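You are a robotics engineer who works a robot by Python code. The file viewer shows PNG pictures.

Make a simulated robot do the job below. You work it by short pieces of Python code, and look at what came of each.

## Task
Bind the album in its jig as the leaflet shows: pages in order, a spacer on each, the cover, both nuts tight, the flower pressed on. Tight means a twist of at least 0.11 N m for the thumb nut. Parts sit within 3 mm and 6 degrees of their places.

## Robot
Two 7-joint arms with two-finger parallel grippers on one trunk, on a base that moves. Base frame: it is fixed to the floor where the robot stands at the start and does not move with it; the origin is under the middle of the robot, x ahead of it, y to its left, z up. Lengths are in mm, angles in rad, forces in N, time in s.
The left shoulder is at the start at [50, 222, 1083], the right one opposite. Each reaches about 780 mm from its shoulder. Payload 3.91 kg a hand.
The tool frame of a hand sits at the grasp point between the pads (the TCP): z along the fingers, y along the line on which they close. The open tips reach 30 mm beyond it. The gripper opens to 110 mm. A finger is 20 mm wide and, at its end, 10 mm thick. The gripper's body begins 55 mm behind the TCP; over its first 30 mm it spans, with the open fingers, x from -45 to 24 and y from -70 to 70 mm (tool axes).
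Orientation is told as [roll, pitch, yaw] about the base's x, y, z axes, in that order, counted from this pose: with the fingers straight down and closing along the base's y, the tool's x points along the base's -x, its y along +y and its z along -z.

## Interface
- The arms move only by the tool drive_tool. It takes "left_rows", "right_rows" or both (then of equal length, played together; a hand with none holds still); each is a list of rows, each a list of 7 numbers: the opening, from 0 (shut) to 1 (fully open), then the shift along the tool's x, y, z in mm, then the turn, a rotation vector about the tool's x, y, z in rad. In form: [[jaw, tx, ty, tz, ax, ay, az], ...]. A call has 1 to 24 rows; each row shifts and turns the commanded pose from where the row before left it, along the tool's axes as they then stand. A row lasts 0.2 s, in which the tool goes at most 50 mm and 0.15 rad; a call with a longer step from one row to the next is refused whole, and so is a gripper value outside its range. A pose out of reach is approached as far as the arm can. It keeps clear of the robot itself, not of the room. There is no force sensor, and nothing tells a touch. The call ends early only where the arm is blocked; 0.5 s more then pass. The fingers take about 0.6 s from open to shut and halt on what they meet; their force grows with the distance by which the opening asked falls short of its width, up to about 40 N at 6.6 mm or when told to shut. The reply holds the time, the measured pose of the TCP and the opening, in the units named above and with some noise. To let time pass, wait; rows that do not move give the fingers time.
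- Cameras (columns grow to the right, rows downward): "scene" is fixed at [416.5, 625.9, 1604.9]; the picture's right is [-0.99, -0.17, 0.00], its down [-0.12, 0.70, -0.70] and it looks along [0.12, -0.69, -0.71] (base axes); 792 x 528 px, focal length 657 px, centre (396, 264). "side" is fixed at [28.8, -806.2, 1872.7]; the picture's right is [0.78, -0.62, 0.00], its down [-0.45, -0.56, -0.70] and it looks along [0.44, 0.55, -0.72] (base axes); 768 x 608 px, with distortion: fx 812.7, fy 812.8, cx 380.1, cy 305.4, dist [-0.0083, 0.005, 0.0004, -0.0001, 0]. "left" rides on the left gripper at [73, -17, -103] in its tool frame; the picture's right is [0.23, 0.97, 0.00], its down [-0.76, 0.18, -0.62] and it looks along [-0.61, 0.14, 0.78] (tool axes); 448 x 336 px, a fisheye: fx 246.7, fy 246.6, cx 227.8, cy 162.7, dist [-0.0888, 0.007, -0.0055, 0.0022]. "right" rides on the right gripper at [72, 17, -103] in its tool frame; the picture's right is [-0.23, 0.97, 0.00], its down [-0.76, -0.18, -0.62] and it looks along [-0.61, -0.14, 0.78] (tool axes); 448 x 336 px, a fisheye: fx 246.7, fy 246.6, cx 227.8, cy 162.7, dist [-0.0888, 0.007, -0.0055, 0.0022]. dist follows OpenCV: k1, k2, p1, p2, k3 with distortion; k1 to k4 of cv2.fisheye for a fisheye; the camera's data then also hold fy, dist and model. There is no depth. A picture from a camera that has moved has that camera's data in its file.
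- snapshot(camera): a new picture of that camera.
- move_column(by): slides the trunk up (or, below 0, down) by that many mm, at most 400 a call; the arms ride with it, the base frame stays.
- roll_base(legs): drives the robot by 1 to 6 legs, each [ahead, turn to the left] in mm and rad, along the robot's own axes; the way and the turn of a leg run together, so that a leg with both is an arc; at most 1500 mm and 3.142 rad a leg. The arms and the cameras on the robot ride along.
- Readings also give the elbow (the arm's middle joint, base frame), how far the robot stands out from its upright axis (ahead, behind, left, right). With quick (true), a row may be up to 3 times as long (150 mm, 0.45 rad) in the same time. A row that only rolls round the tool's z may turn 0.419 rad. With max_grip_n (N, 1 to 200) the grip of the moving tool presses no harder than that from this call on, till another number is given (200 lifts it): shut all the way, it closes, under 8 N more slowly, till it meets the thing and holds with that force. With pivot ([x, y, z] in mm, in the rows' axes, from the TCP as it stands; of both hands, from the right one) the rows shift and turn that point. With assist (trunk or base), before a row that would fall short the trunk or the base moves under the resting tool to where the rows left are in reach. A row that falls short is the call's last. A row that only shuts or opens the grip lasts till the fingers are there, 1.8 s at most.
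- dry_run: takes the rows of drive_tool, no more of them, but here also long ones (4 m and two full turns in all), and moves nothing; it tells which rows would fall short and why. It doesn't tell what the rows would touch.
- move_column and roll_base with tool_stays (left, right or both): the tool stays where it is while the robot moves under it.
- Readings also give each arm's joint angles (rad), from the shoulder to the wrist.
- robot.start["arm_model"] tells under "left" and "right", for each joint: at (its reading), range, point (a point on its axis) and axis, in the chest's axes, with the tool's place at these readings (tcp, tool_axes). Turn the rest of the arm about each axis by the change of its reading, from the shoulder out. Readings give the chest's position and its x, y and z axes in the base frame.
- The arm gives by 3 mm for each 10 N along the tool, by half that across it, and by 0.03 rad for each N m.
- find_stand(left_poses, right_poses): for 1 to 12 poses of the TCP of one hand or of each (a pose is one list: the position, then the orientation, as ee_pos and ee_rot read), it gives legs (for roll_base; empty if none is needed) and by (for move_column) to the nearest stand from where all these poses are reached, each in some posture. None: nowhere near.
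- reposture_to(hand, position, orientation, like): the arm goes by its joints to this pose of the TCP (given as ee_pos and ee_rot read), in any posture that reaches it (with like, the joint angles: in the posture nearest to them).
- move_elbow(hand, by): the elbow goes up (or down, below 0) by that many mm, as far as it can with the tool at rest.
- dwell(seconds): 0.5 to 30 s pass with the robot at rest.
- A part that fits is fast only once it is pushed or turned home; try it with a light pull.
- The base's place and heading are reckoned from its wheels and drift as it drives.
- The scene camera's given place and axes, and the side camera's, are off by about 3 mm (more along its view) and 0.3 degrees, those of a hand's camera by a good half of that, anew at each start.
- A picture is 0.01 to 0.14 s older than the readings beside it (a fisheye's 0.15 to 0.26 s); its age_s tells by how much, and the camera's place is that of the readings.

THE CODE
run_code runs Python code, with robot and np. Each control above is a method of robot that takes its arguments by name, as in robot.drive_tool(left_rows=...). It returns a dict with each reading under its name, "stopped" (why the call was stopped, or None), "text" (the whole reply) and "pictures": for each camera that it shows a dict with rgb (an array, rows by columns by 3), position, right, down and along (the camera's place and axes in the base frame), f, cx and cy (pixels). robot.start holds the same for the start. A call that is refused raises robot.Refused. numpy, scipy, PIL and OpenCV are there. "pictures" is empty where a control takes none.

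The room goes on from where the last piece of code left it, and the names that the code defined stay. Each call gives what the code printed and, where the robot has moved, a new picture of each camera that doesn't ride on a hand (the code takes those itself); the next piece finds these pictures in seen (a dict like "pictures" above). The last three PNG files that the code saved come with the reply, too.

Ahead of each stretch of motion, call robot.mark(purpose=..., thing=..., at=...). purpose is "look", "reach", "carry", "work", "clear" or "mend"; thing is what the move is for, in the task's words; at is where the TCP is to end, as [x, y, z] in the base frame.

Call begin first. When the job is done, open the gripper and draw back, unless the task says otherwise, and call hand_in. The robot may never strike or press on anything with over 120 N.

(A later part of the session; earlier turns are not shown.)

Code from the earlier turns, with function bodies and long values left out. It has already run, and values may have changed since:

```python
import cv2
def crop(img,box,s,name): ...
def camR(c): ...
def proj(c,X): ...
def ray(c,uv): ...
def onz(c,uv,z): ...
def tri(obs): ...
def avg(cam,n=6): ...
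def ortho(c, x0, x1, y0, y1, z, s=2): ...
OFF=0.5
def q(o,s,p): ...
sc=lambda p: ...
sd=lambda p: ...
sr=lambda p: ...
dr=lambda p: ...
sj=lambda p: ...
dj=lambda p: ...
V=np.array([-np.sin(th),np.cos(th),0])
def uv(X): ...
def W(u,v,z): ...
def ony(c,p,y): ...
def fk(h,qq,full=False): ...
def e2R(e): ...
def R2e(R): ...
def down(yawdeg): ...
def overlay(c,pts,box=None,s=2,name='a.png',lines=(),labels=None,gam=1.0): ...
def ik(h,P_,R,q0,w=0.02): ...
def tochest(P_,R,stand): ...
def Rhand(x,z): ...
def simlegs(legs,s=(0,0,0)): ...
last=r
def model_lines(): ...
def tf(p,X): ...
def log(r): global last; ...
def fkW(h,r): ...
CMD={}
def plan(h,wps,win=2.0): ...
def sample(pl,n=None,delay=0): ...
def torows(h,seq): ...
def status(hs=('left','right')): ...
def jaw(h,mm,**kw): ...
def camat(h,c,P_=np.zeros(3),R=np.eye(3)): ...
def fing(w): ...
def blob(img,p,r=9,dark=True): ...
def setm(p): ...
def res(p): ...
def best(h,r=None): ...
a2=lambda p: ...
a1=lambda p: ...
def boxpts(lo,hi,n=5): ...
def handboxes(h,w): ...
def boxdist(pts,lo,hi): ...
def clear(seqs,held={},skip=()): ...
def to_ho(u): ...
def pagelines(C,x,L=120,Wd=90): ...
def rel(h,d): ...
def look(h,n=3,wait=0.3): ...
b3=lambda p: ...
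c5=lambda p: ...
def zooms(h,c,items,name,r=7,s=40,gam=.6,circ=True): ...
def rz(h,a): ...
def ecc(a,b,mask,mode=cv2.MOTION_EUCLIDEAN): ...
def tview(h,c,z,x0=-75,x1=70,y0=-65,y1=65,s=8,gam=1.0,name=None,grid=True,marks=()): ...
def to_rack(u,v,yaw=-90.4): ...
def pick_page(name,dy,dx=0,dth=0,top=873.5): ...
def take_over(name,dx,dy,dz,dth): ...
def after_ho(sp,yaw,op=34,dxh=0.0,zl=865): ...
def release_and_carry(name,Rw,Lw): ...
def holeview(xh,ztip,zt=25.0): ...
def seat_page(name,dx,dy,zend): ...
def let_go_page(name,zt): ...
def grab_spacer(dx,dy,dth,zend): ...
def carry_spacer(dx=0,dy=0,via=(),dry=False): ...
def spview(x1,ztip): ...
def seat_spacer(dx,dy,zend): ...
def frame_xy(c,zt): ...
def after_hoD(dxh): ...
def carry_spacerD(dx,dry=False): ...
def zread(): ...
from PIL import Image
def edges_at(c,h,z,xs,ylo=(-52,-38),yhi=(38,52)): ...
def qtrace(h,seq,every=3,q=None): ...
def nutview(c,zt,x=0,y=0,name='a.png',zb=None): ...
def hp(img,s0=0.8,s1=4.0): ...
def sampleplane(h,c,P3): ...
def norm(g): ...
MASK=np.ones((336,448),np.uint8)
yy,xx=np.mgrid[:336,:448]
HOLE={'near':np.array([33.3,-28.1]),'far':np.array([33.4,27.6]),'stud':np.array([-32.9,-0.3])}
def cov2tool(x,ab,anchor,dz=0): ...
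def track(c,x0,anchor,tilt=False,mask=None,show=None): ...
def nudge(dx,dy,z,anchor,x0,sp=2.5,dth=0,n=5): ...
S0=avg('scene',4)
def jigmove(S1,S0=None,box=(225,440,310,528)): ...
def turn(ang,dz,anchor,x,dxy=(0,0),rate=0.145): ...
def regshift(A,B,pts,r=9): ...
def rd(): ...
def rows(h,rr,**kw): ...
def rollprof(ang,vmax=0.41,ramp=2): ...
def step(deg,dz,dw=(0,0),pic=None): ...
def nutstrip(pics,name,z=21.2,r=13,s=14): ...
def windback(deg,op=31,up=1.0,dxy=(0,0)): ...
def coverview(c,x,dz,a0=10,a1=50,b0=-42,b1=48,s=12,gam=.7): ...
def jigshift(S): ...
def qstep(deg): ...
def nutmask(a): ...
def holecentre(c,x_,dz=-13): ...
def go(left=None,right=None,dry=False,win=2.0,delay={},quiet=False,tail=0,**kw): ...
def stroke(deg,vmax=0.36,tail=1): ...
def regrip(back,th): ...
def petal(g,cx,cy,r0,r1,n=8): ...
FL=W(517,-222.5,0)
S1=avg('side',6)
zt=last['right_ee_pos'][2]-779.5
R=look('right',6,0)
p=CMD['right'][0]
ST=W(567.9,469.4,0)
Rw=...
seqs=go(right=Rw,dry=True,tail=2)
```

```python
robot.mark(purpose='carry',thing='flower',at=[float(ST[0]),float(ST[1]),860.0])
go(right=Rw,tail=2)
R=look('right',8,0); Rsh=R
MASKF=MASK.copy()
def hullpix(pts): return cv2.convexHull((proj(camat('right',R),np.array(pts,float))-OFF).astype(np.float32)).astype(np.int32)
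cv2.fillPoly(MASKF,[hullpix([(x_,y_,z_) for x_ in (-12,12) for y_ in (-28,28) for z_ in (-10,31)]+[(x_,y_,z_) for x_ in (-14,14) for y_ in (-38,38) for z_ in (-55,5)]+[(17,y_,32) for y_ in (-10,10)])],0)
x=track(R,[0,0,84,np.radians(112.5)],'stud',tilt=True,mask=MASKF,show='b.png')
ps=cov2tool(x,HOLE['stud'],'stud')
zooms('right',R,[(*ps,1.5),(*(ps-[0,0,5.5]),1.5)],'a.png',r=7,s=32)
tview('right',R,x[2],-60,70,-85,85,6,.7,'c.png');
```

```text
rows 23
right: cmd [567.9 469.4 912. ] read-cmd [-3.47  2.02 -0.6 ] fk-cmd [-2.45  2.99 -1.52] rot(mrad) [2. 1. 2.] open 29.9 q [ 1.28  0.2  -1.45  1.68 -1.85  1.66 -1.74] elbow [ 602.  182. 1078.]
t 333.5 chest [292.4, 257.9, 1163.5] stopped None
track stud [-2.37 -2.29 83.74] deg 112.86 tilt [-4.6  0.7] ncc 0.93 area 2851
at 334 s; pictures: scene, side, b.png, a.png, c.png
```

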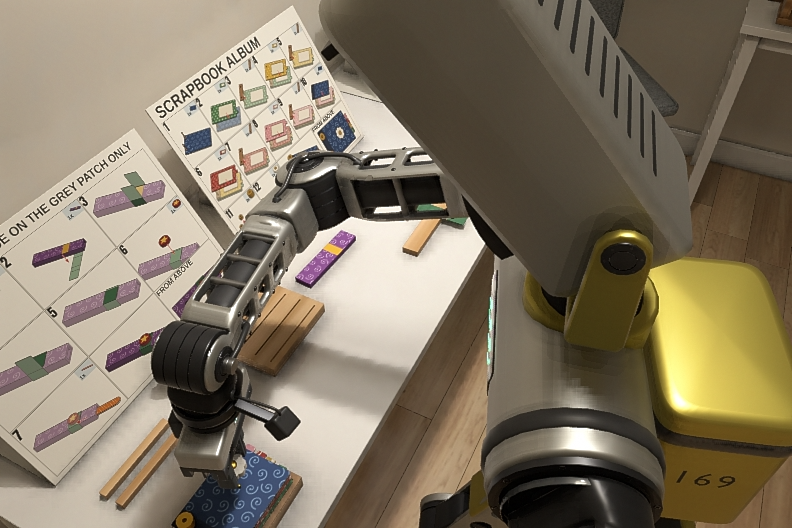

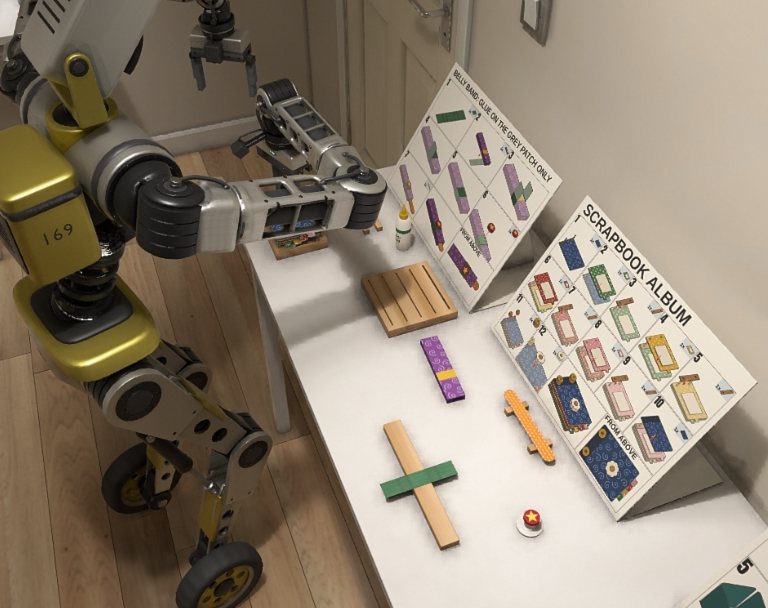

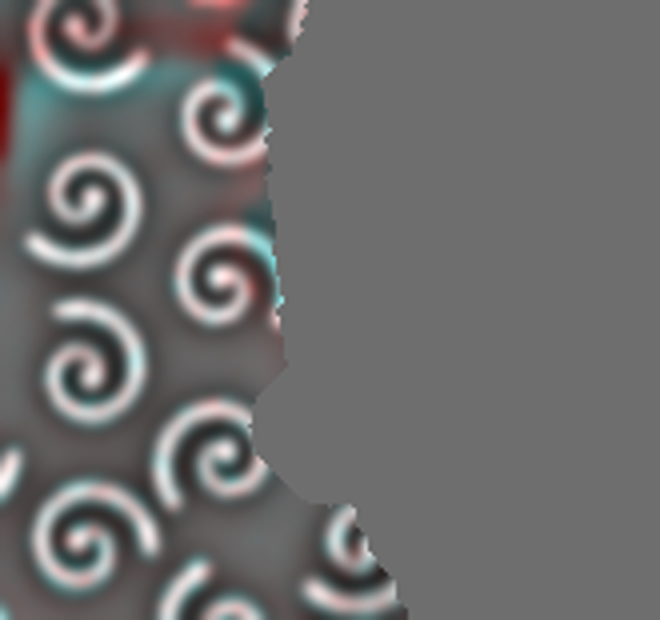

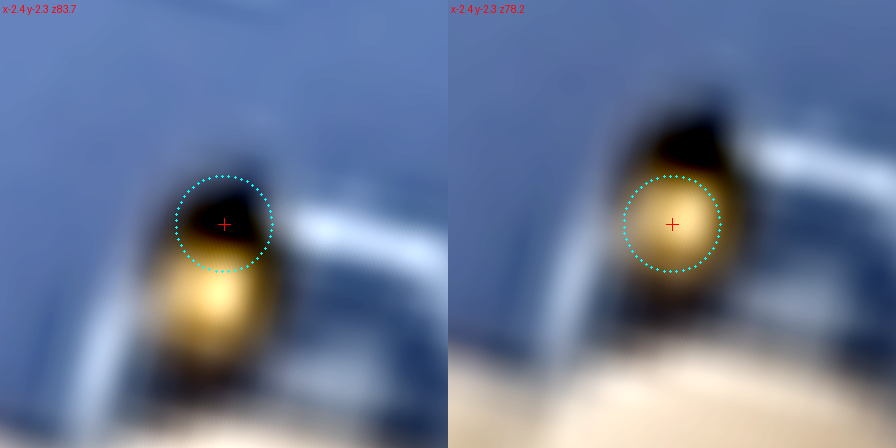

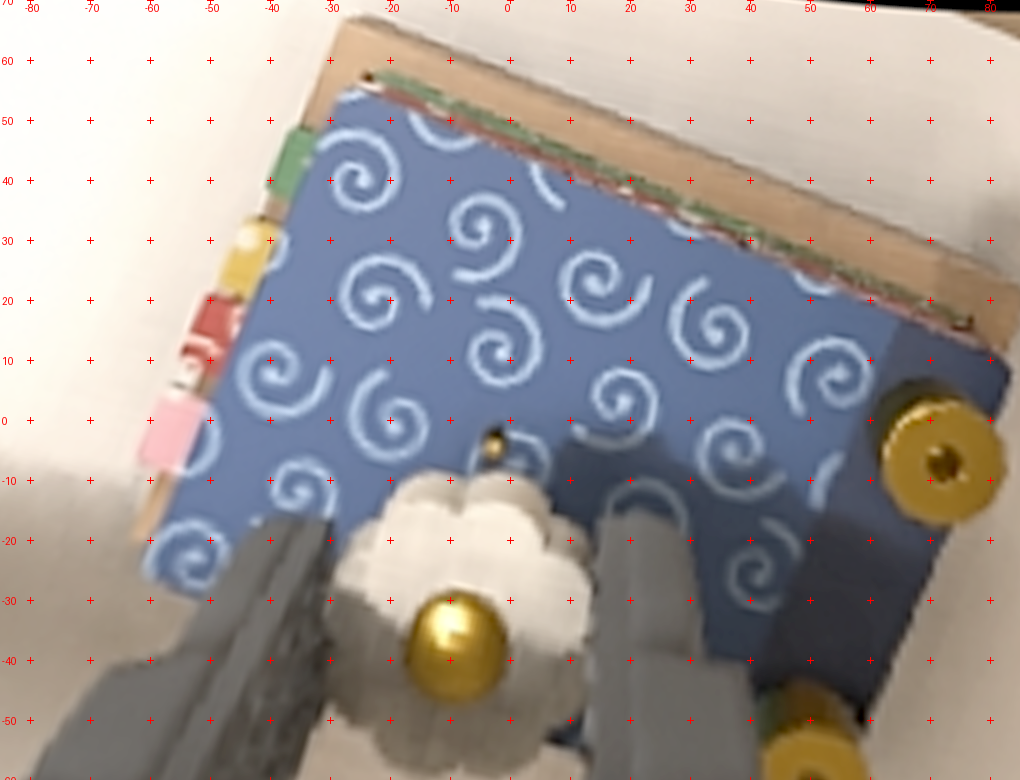

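```python
p=rel('right',(-1.55,-2.2,0))
go(right=[(np.r_[p[:2],884],rz('right',0.017),0,14),(np.r_[p[:2],868.8],None,0,6)],win=1.0,tail=1)
R=look('right',8,0)
x=track(R,[-0.8,-0.1,40.5,np.radians(111.9)],'stud',tilt=True,mask=MASKF,show='b.png'); x0t=track(R,x[:4],'stud',mask=MASKF)
zooms('right',R,[(-1.1,-0.1,23.5,[5.8,15.5]),(-1.1,-0.1,31.5,[15.5])],'a.png',r=22,s=13,gam=1.1)
tview('right',R,x[2],-60,70,-85,85,6,.7,'c.png');
```

```text
rows 7
right: cmd [570.14 467.91 868.8 ] read-cmd [-3.5   1.79  1.9 ] fk-cmd [-2.5   2.16  0.97] rot(mrad) [-0.  1.  7.] open 29.9 q [ 1.22  0.21 -1.51  1.64 -1.92  1.58 -1.76] elbow [ 598.  183. 1064.]
t 335.0 chest [292.4, 257.9, 1163.6] stopped None
track stud [-1.03  0.47 44.09] deg 112.3 tilt [0.3 1. ] ncc 0.921 area 1952
track stud [-1.04  0.47 44.11] deg 112.29 tilt [] ncc 0.921 area 1953
at 335 s; pictures: scene, side, b.png, a.png, c.png
```

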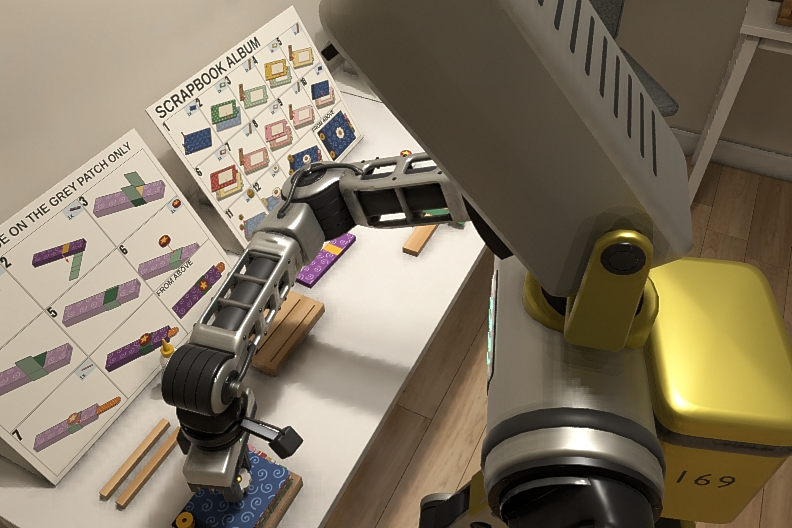

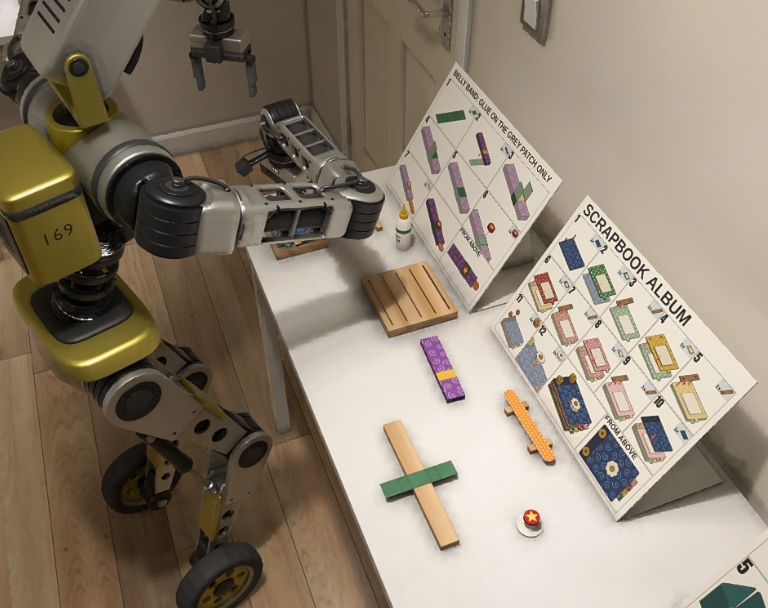

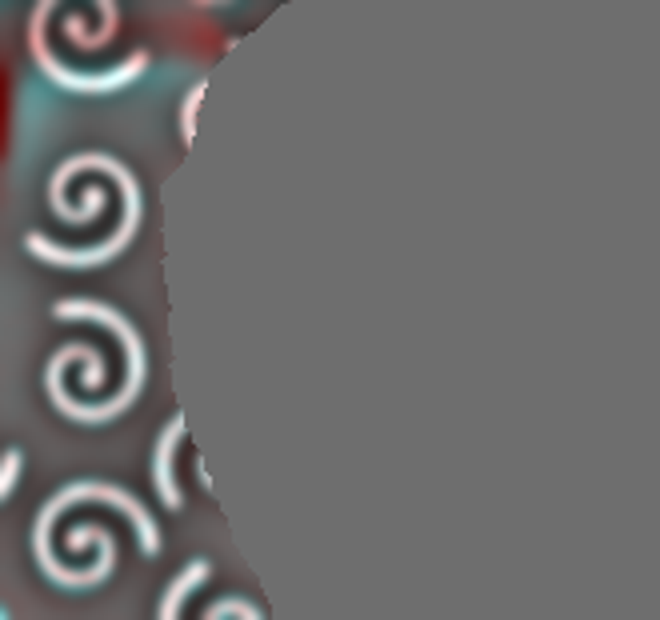

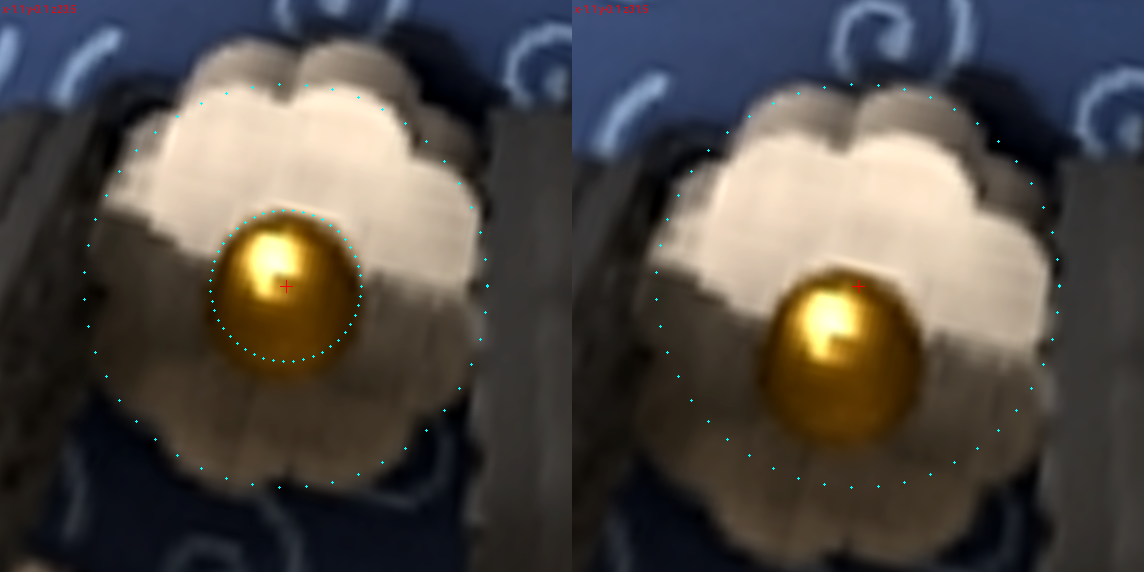

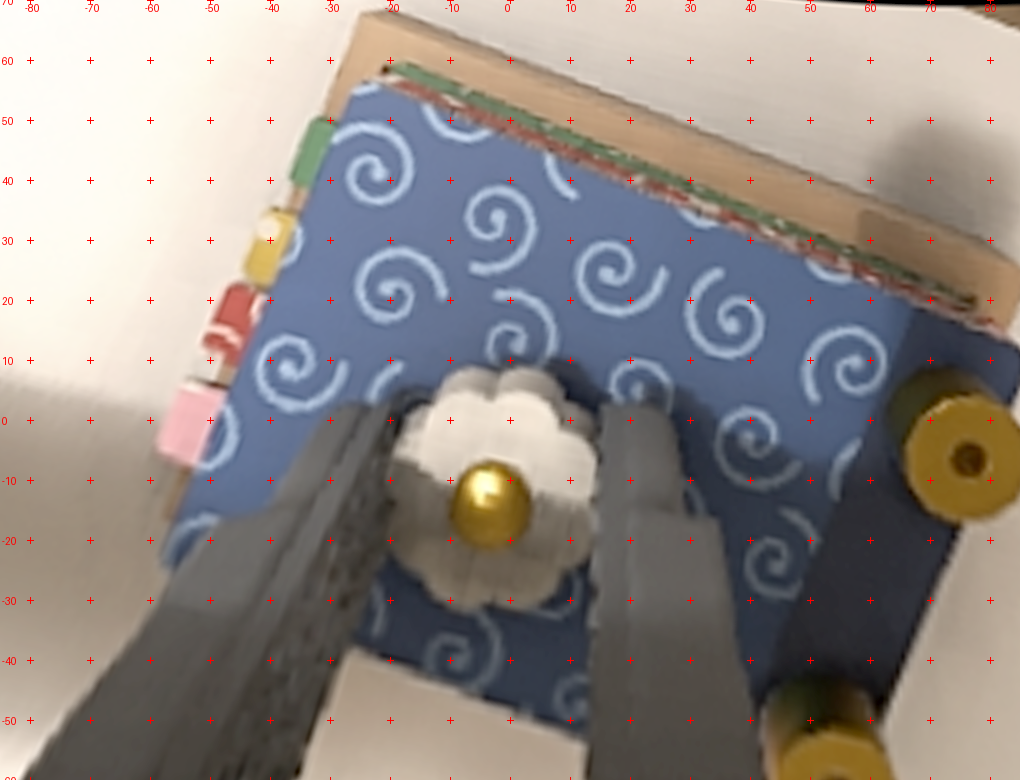

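```python
p=rel('right',(-0.1,0.55,0))
go(right=[(np.r_[p[:2],865.5],None,None,3.3),(np.r_[p[:2],860.0],None,None,2.5)],win=1.0,tail=1)
R=look('right',8,0)
x=track(R,[-0.9,-0.1,35,x[3]],'stud',tilt=True,mask=MASKF)
zooms('right',R,[(-1.1,-0.1,23.5,[5.8,15.5]),(-1.1,-0.1,31.5,[15.5])],'a.png',r=22,s=13,gam=1.1)
```

```text
rows 6
right: cmd [570.04 468.46 860.  ] read-cmd [-4.22  0.46 -0.7 ] fk-cmd [-2.76  2.42 -0.29] rot(mrad) [-2.  0.  7.] open 29.9 q [ 1.21  0.2  -1.52  1.63 -1.93  1.57 -1.77] elbow [ 596.  183. 1059.]
t 336.6 chest [292.4, 257.7, 1163.5] stopped None
track stud [-0.88 -0.17 33.38] deg 112.22 tilt [22.5  0.2] ncc 0.916 area 1667
at 337 s; pictures: scene, side, a.png
```

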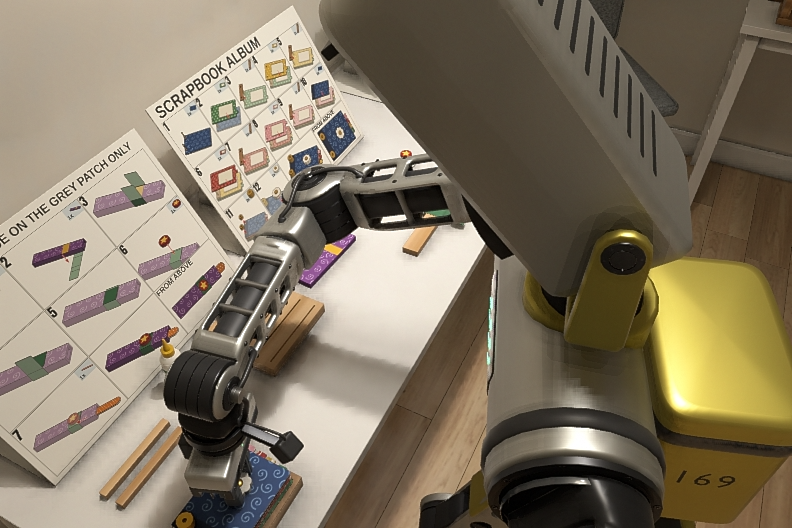

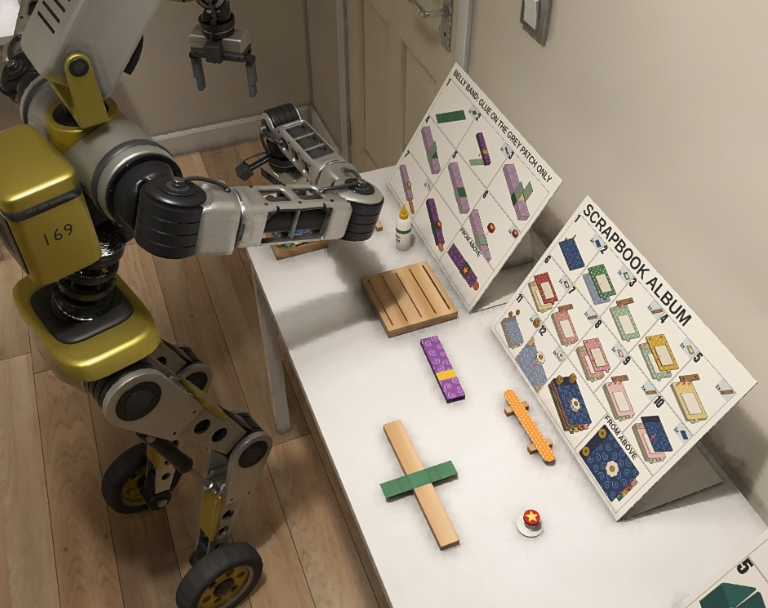

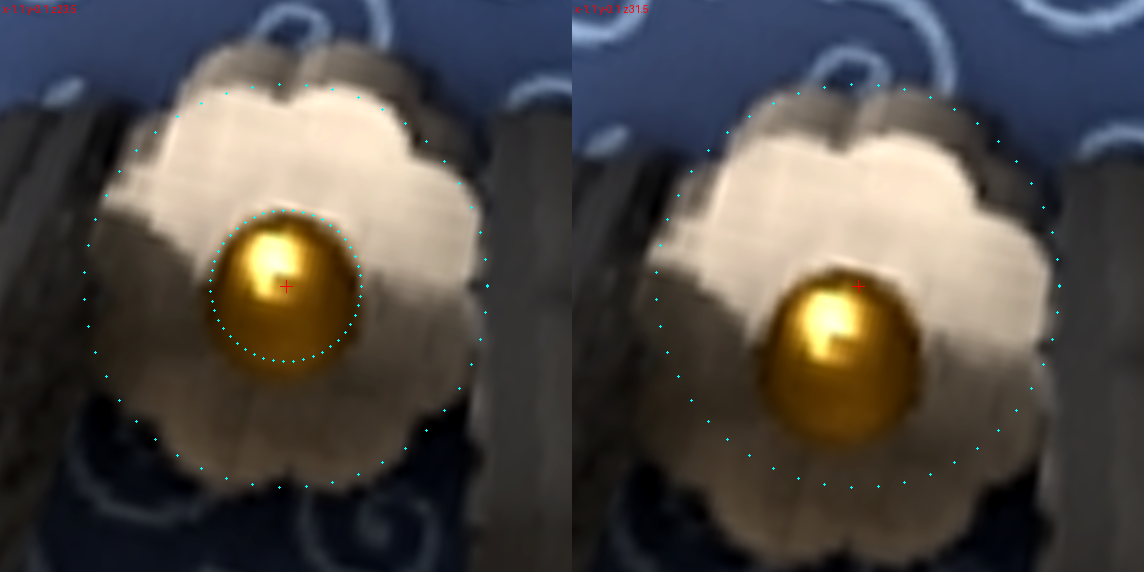

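```python
Sa=avg('scene',4); Rp0=R; xp0=track(R,x[:4],'stud',mask=MASKF)
robot.mark(purpose='work',thing='flower',at=[float(v) for v in np.r_[CMD['right'][0][:2],857.5]])
rows('right',[[0,0,0,2.5,0,0,0]]*3+[[0,0,0,0,0,0,0]]*2); print(rd())
R=look('right',8,0); Rp1=R
x=track(R,[-0.9,-0.1,32,x[3]],'stud',tilt=True,mask=MASKF); xp1=track(R,x[:4],'stud',mask=MASKF)
zooms('right',R,[(-1.1,-0.1,23.5,[5.8,15.5]),(-1.1,-0.1,31.5,[15.5])],'a.png',r=22,s=13,gam=1.1)
print(regshift(Sa,avg('scene',4),[(268,474),(262,492),(252,515)],r=6))
```

```text
track stud [-0.74 -0.2  33.62] deg 112.34 tilt [] ncc 0.915 area 1672
z 857.9 fkz 857.7 cmd 852.5 d [-2.6  1. ] lag 11 fklag 8 open 29.9 q [1.203, 0.202, -1.527, 1.623, -1.936, 1.559, -1.77]
track stud [-0.33  0.06 30.33] deg 112.16 tilt [18.8 -0.8] ncc 0.916 area 1637
track stud [-0.2   0.02 30.5 ] deg 112.28 tilt [] ncc 0.915 area 1640
[[-0.01  0.17]
 [ 0.02  0.16]
 [ 0.09  0.18]]
at 338 s; pictures: scene, side, a.png
```

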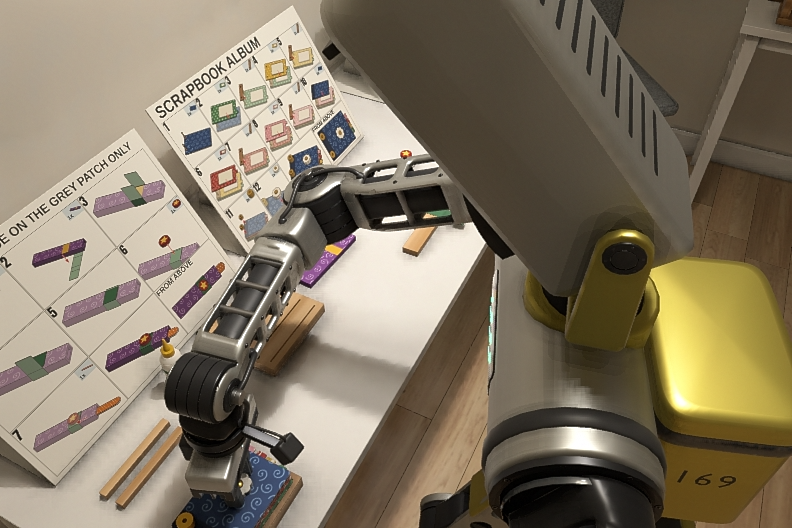

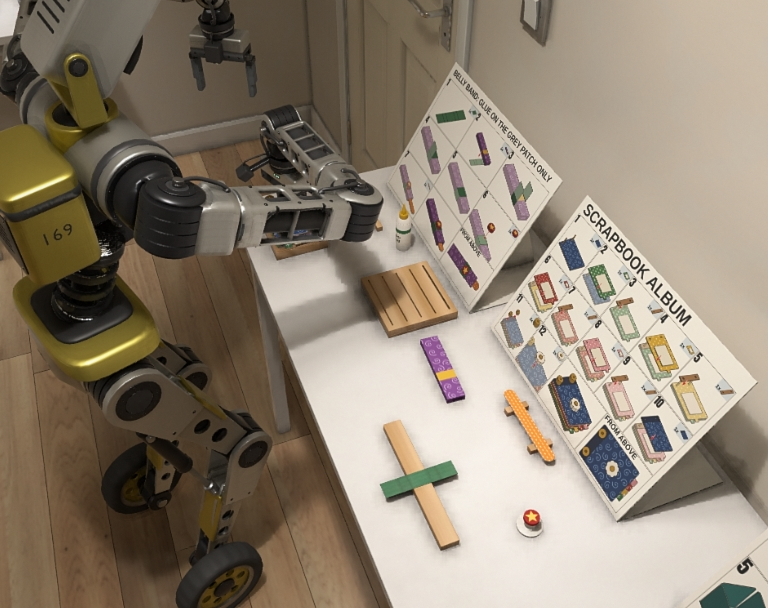

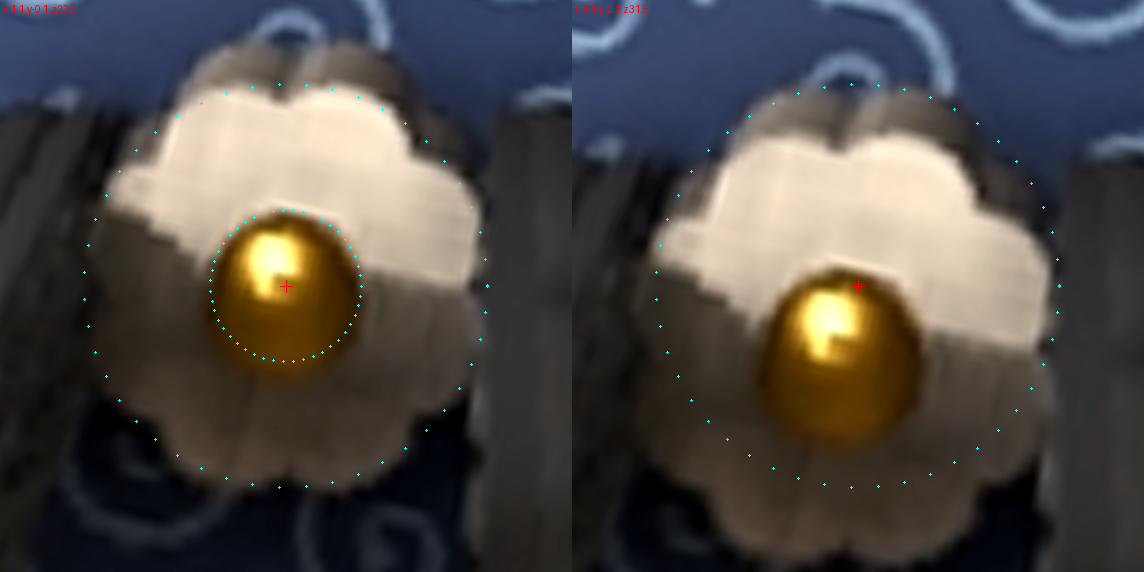

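```python
rows('right',[[0,0,0,-3,0,0,0],[0,0,0,-3,0,0,0],[0,0,0,-2,0,0,0]]+[[0,0,0,0,0,0,0]]*2); print(rd())
R=look('right',8,0); Rp2=R
x=track(R,[-0.5,-0.1,31.5,x[3]],'stud',tilt=True,mask=MASKF); xp2=track(R,x[:4],'stud',mask=MASKF)
zooms('right',R,[(-1.1,-0.1,23.5,[5.8,15.5]),(-1.1,-0.1,31.5,[15.5])],'a.png',r=22,s=13,gam=1.1)
print(regshift(Sa,avg('scene',4),[(268,474),(262,492),(252,515)],r=6))
```

```text
z 859.3 fkz 859.7 cmd 860.5 d [-2.5  1.5] lag 11 fklag 12 open 29.9 q [1.208, 0.204, -1.527, 1.634, -1.932, 1.564, -1.765]
track stud [-0.33  0.07 30.43] deg 111.83 tilt [19.9 -3.1] ncc 0.915 area 1645
track stud [-0.16  0.03 30.5 ] deg 111.99 tilt [] ncc 0.914 area 1645
[[ 0.32 -0.93]
 [ 0.44 -0.95]
 [ 0.63 -0.91]]
at 339 s; pictures: scene, side, a.png
```

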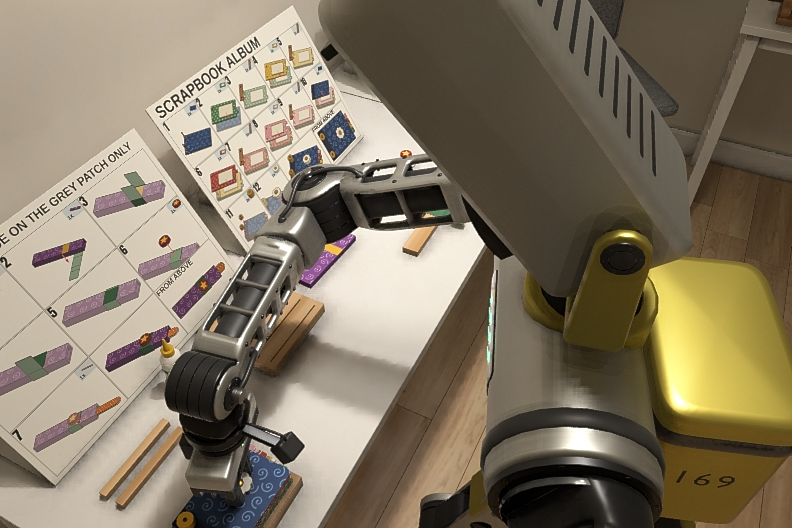

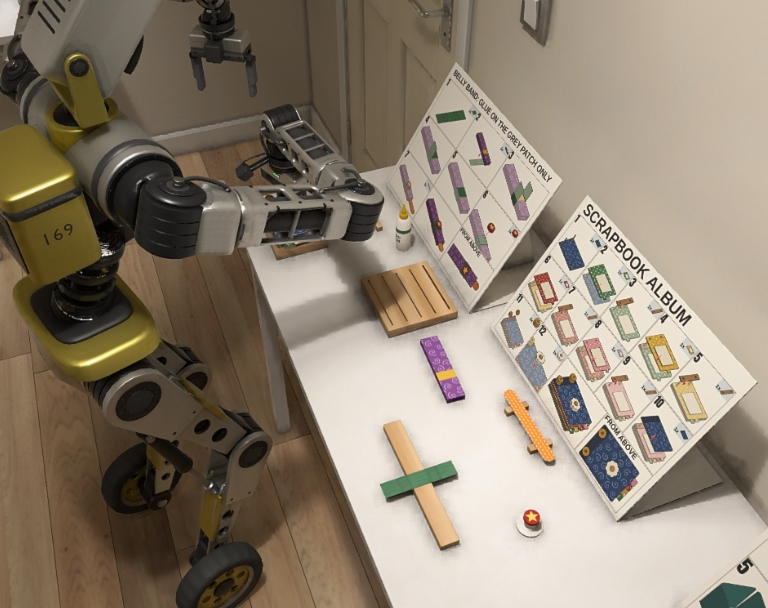

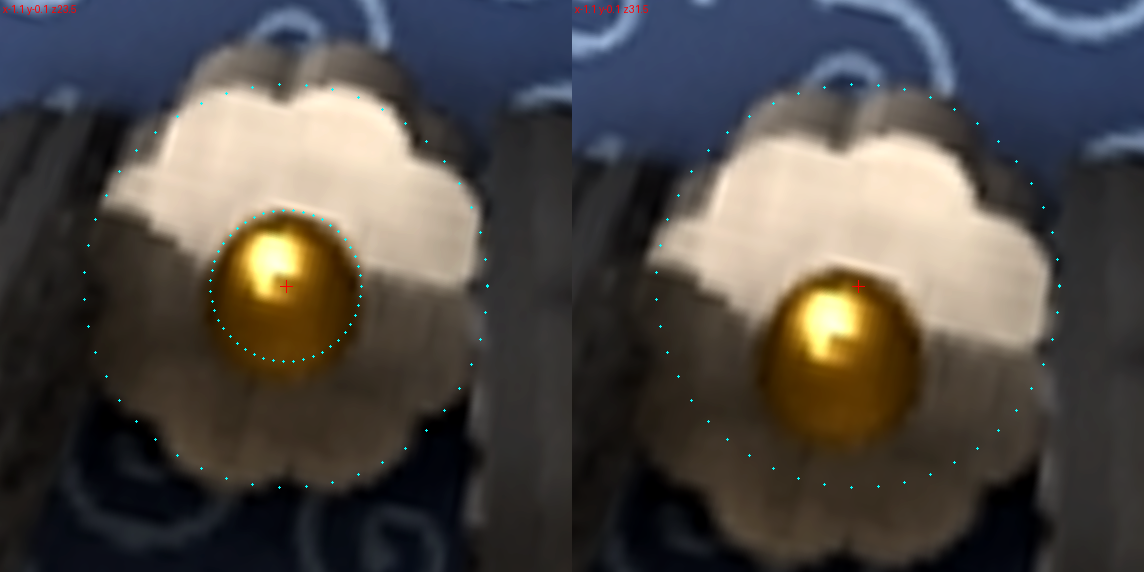

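```python
rows('right',[[0,0,0,1.7,0,0,0],[0,0,0,1.6,0,0,0]]); print(rd())
p=CMD['right'][0]
robot.mark(purpose='clear',thing='flower',at=[float(v) for v in np.r_[p[:2],935]])
jaw('right',48)
go(right=[(np.r_[p[:2],872],None,52,9),(np.r_[p[:2],935],None,90,26)],win=1.5,tail=1)
R=look('right',8,0); Rend=R
MASKO=MASK.copy(); MASKO[:190]=1; MASKO[np.hypot(xx-227.8,yy-162.7)>228]=0; MASKO[:4]=0; MASKO[:,:4]=0; MASKO[:,-4:]=0
for sg in (-1,1): cv2.fillPoly(MASKO,[hullpix([(x_,sg*y_,z_) for x_ in (-13,13) for y_ in (43,58) for z_ in (-10,31)]+[(x_,sg*y_,z_) for x_ in (-15,15) for y_ in (43,68) for z_ in (-55,5)])],0)
cv2.fillPoly(MASKO,[hullpix([(-1+18*np.cos(t),18*np.sin(t),z_) for t in np.linspace(0,6.3,20) for z_ in (97,108)])],0)
x=track(R,[-0.5,0,107.5,x[3]],'stud',tilt=True,mask=MASKO)
def coverview2(c,x,dz,anchor,a0,a1,b0,b1,s,gam=.8):
    A,B=np.meshgrid(a1-(np.arange(int((a1-a0)*s))+.5)/s,b0+(np.arange(int((b1-b0)*s))+.5)/s,indexing='ij')
    p=(proj(camat('right',c),cov2tool(x,np.stack([A,B],-1),anchor,dz))-OFF).astype(np.float32)
    a=cv2.remap(c['rgb'],p[...,0],p[...,1],cv2.INTER_CUBIC); return (255*(a/255.)**gam).astype(np.uint8)
Image.fromarray(coverview2(R,x,0,'stud',-105,65,-70,65,5.5)).save('a.png')
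Image.fromarray(cv2.resize(avg('side',8)['rgb'][175:270,245:345],None,fx=9,fy=9,interpolation=cv2.INTER_CUBIC)).save('b.png')
Image.fromarray(R['rgb']).resize((896,672),Image.BICUBIC).save('c.png')
S1=avg('scene',6); print(regshift(S0,S1,[(268,474),(262,492),(252,515)],r=6),jigshift(S1))
```

```text
z 859.2 fkz 858.1 cmd 857.2 d [-3.1  1.4] lag 11 fklag 10 open 29.9 q [1.206, 0.201, -1.529, 1.627, -1.932, 1.562, -1.766]
right: cmd [570.04 468.46 857.2 ] read-cmd [-3.25  1.39  2.1 ] fk-cmd [-2.48  2.74  1.42] rot(mrad) [ 4.  3. 10.] open 47.8 q [ 1.2   0.21 -1.52  1.63 -1.93  1.55 -1.77] elbow [ 596.  179. 1060.]
t 339.9 chest [292.4, 257.9, 1163.6] stopped None
rows 7
right: cmd [570.04 468.46 935.  ] read-cmd [-1.89  1.07  0.7 ] fk-cmd [-1.59  2.81  0.72] rot(mrad) [-4.  4. 10.] open 89.9 q [ 1.33  0.2  -1.43  1.69 -1.79  1.69 -1.73] elbow [ 606.  184. 1097.]
t 341.6 chest [292.4, 257.9, 1163.5] stopped None
track stud [  0.11   0.37 108.36] deg 112.08 tilt [-1.7  3.3] ncc 0.904 area 4738
[[-0.63  0.22]
 [-0.71  0.39]
 [-0.82  0.51]] [-0.  0.]
at 342 s; pictures: scene, side, a.png, b.png, c.png
```

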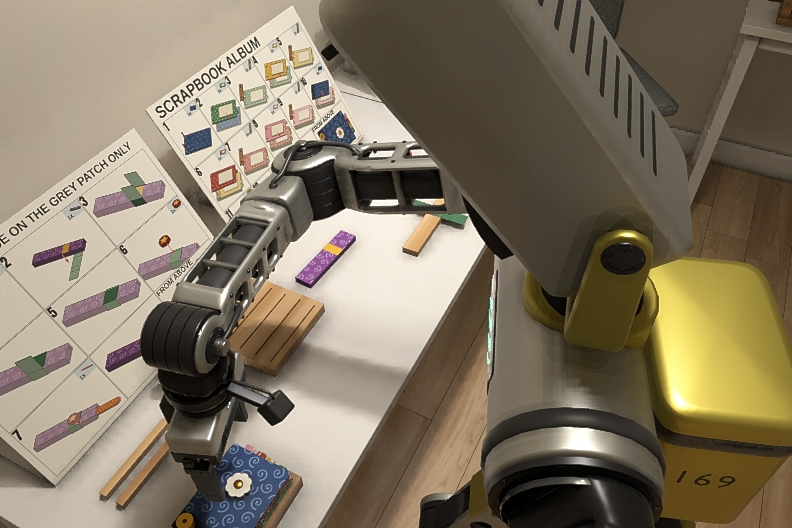

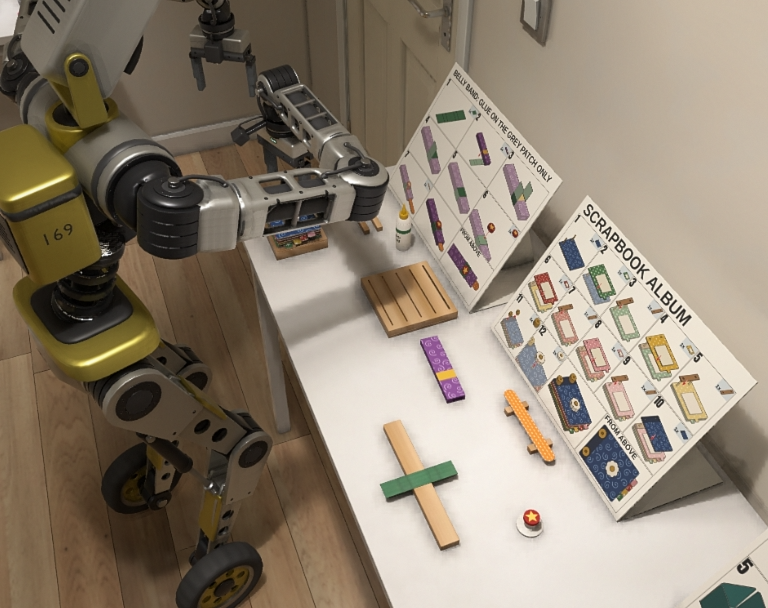

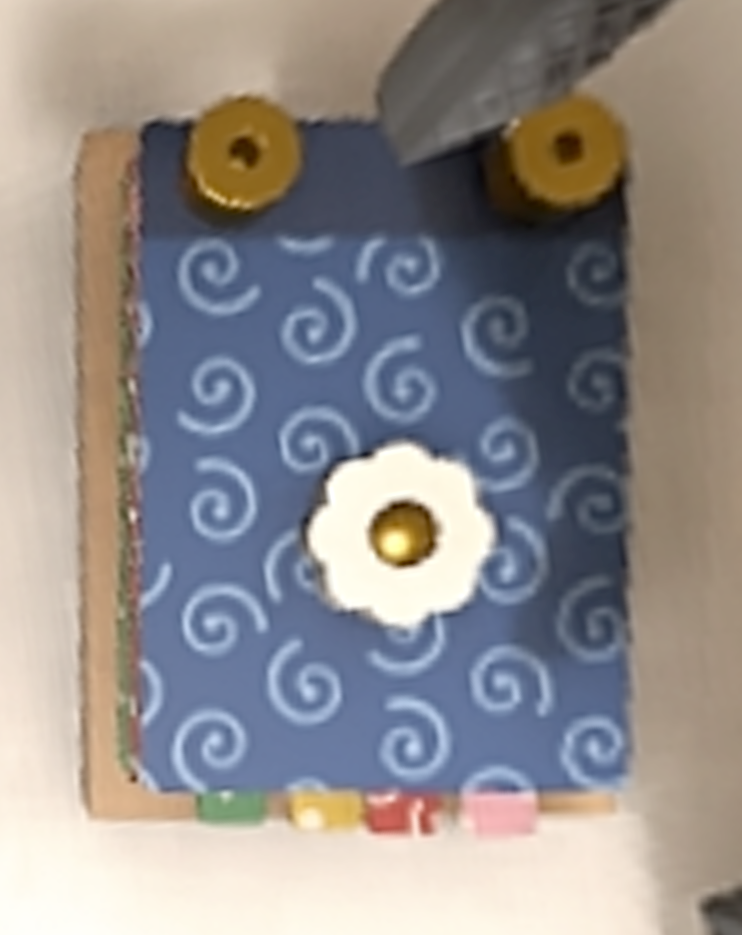

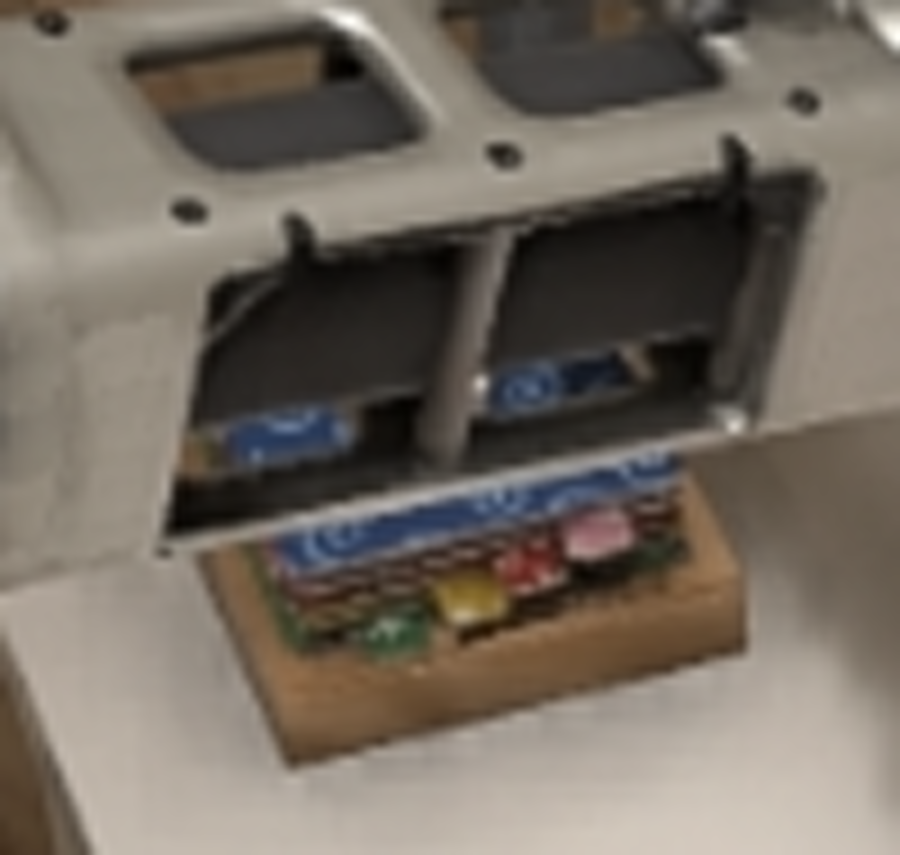

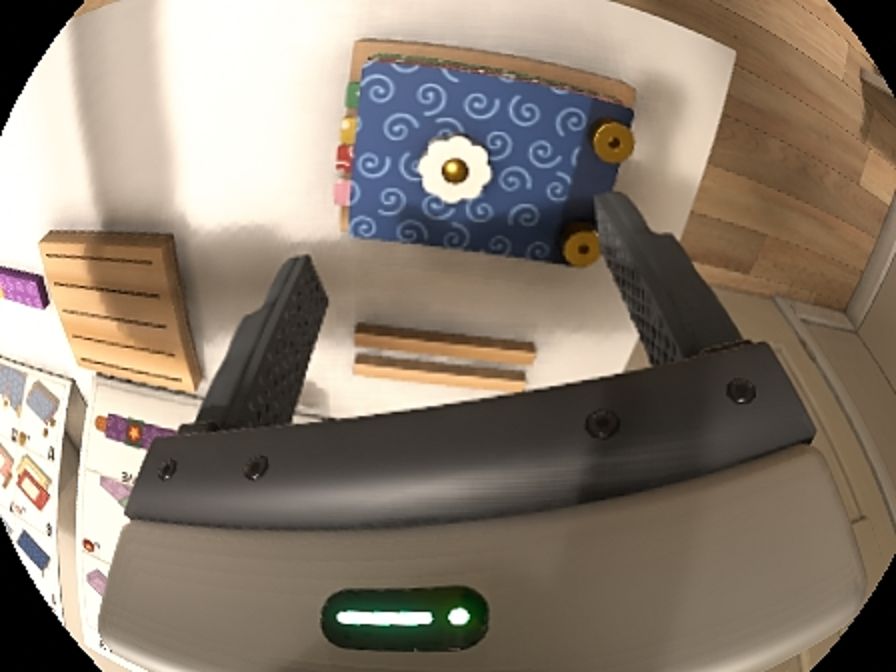

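```python
PE=W(565,270,985)
robot.mark(purpose='clear',thing='album',at=[float(v) for v in PE])
go(right=[(PE,down(5),110,40)],tail=1)
Se=avg('scene',6); De=avg('side',8)
st=robot.start['pictures']
Image.fromarray(np.vstack([np.hstack([st['side']['rgb'][150:608,200:768],De['rgb'][150:608,200:768]])])).resize((1704,687),Image.BICUBIC).save('a.png')
Image.fromarray(cv2.resize(De['rgb'][175:270,245:345],None,fx=9,fy=9,interpolation=cv2.INTER_CUBIC)).save('b.png')
Image.fromarray(np.hstack([st['scene']['rgb'][100:528,60:520],Se['rgb'][100:528,60:520]])).resize((1610,749),Image.BICUBIC).save('c.png')
print(regshift(st['side'],De,[(421,478),(450,540),(442,372),(530,425),(531,520),(403,228),(364,213),(400,322),(322,245)],r=7))
```

```text
rows 9
right: cmd [565. 270. 985.] read-cmd [-2.92  0.14  0.8 ] fk-cmd [-1.91  1.63 -0.02] rot(mrad) [6. 3. 5.] open 110.2 q [ 1.32  0.9  -1.25  2.29 -1.6   1.76 -1.55] elbow [ 574.  -13. 1119.]
t 343.6 chest [292.4, 257.8, 1163.5] stopped None
[[-0.01  0.01]
 [-0.02  0.01]
 [-0.15  0.07]
 [-0.01  0.01]
 [ 0.    0.  ]
 [-6.24  0.12]
 [-1.08  1.63]
 [-1.67  0.22]
 [ 2.2  -1.31]]
at 344 s; pictures: scene, side, a.png, b.png, c.png
```

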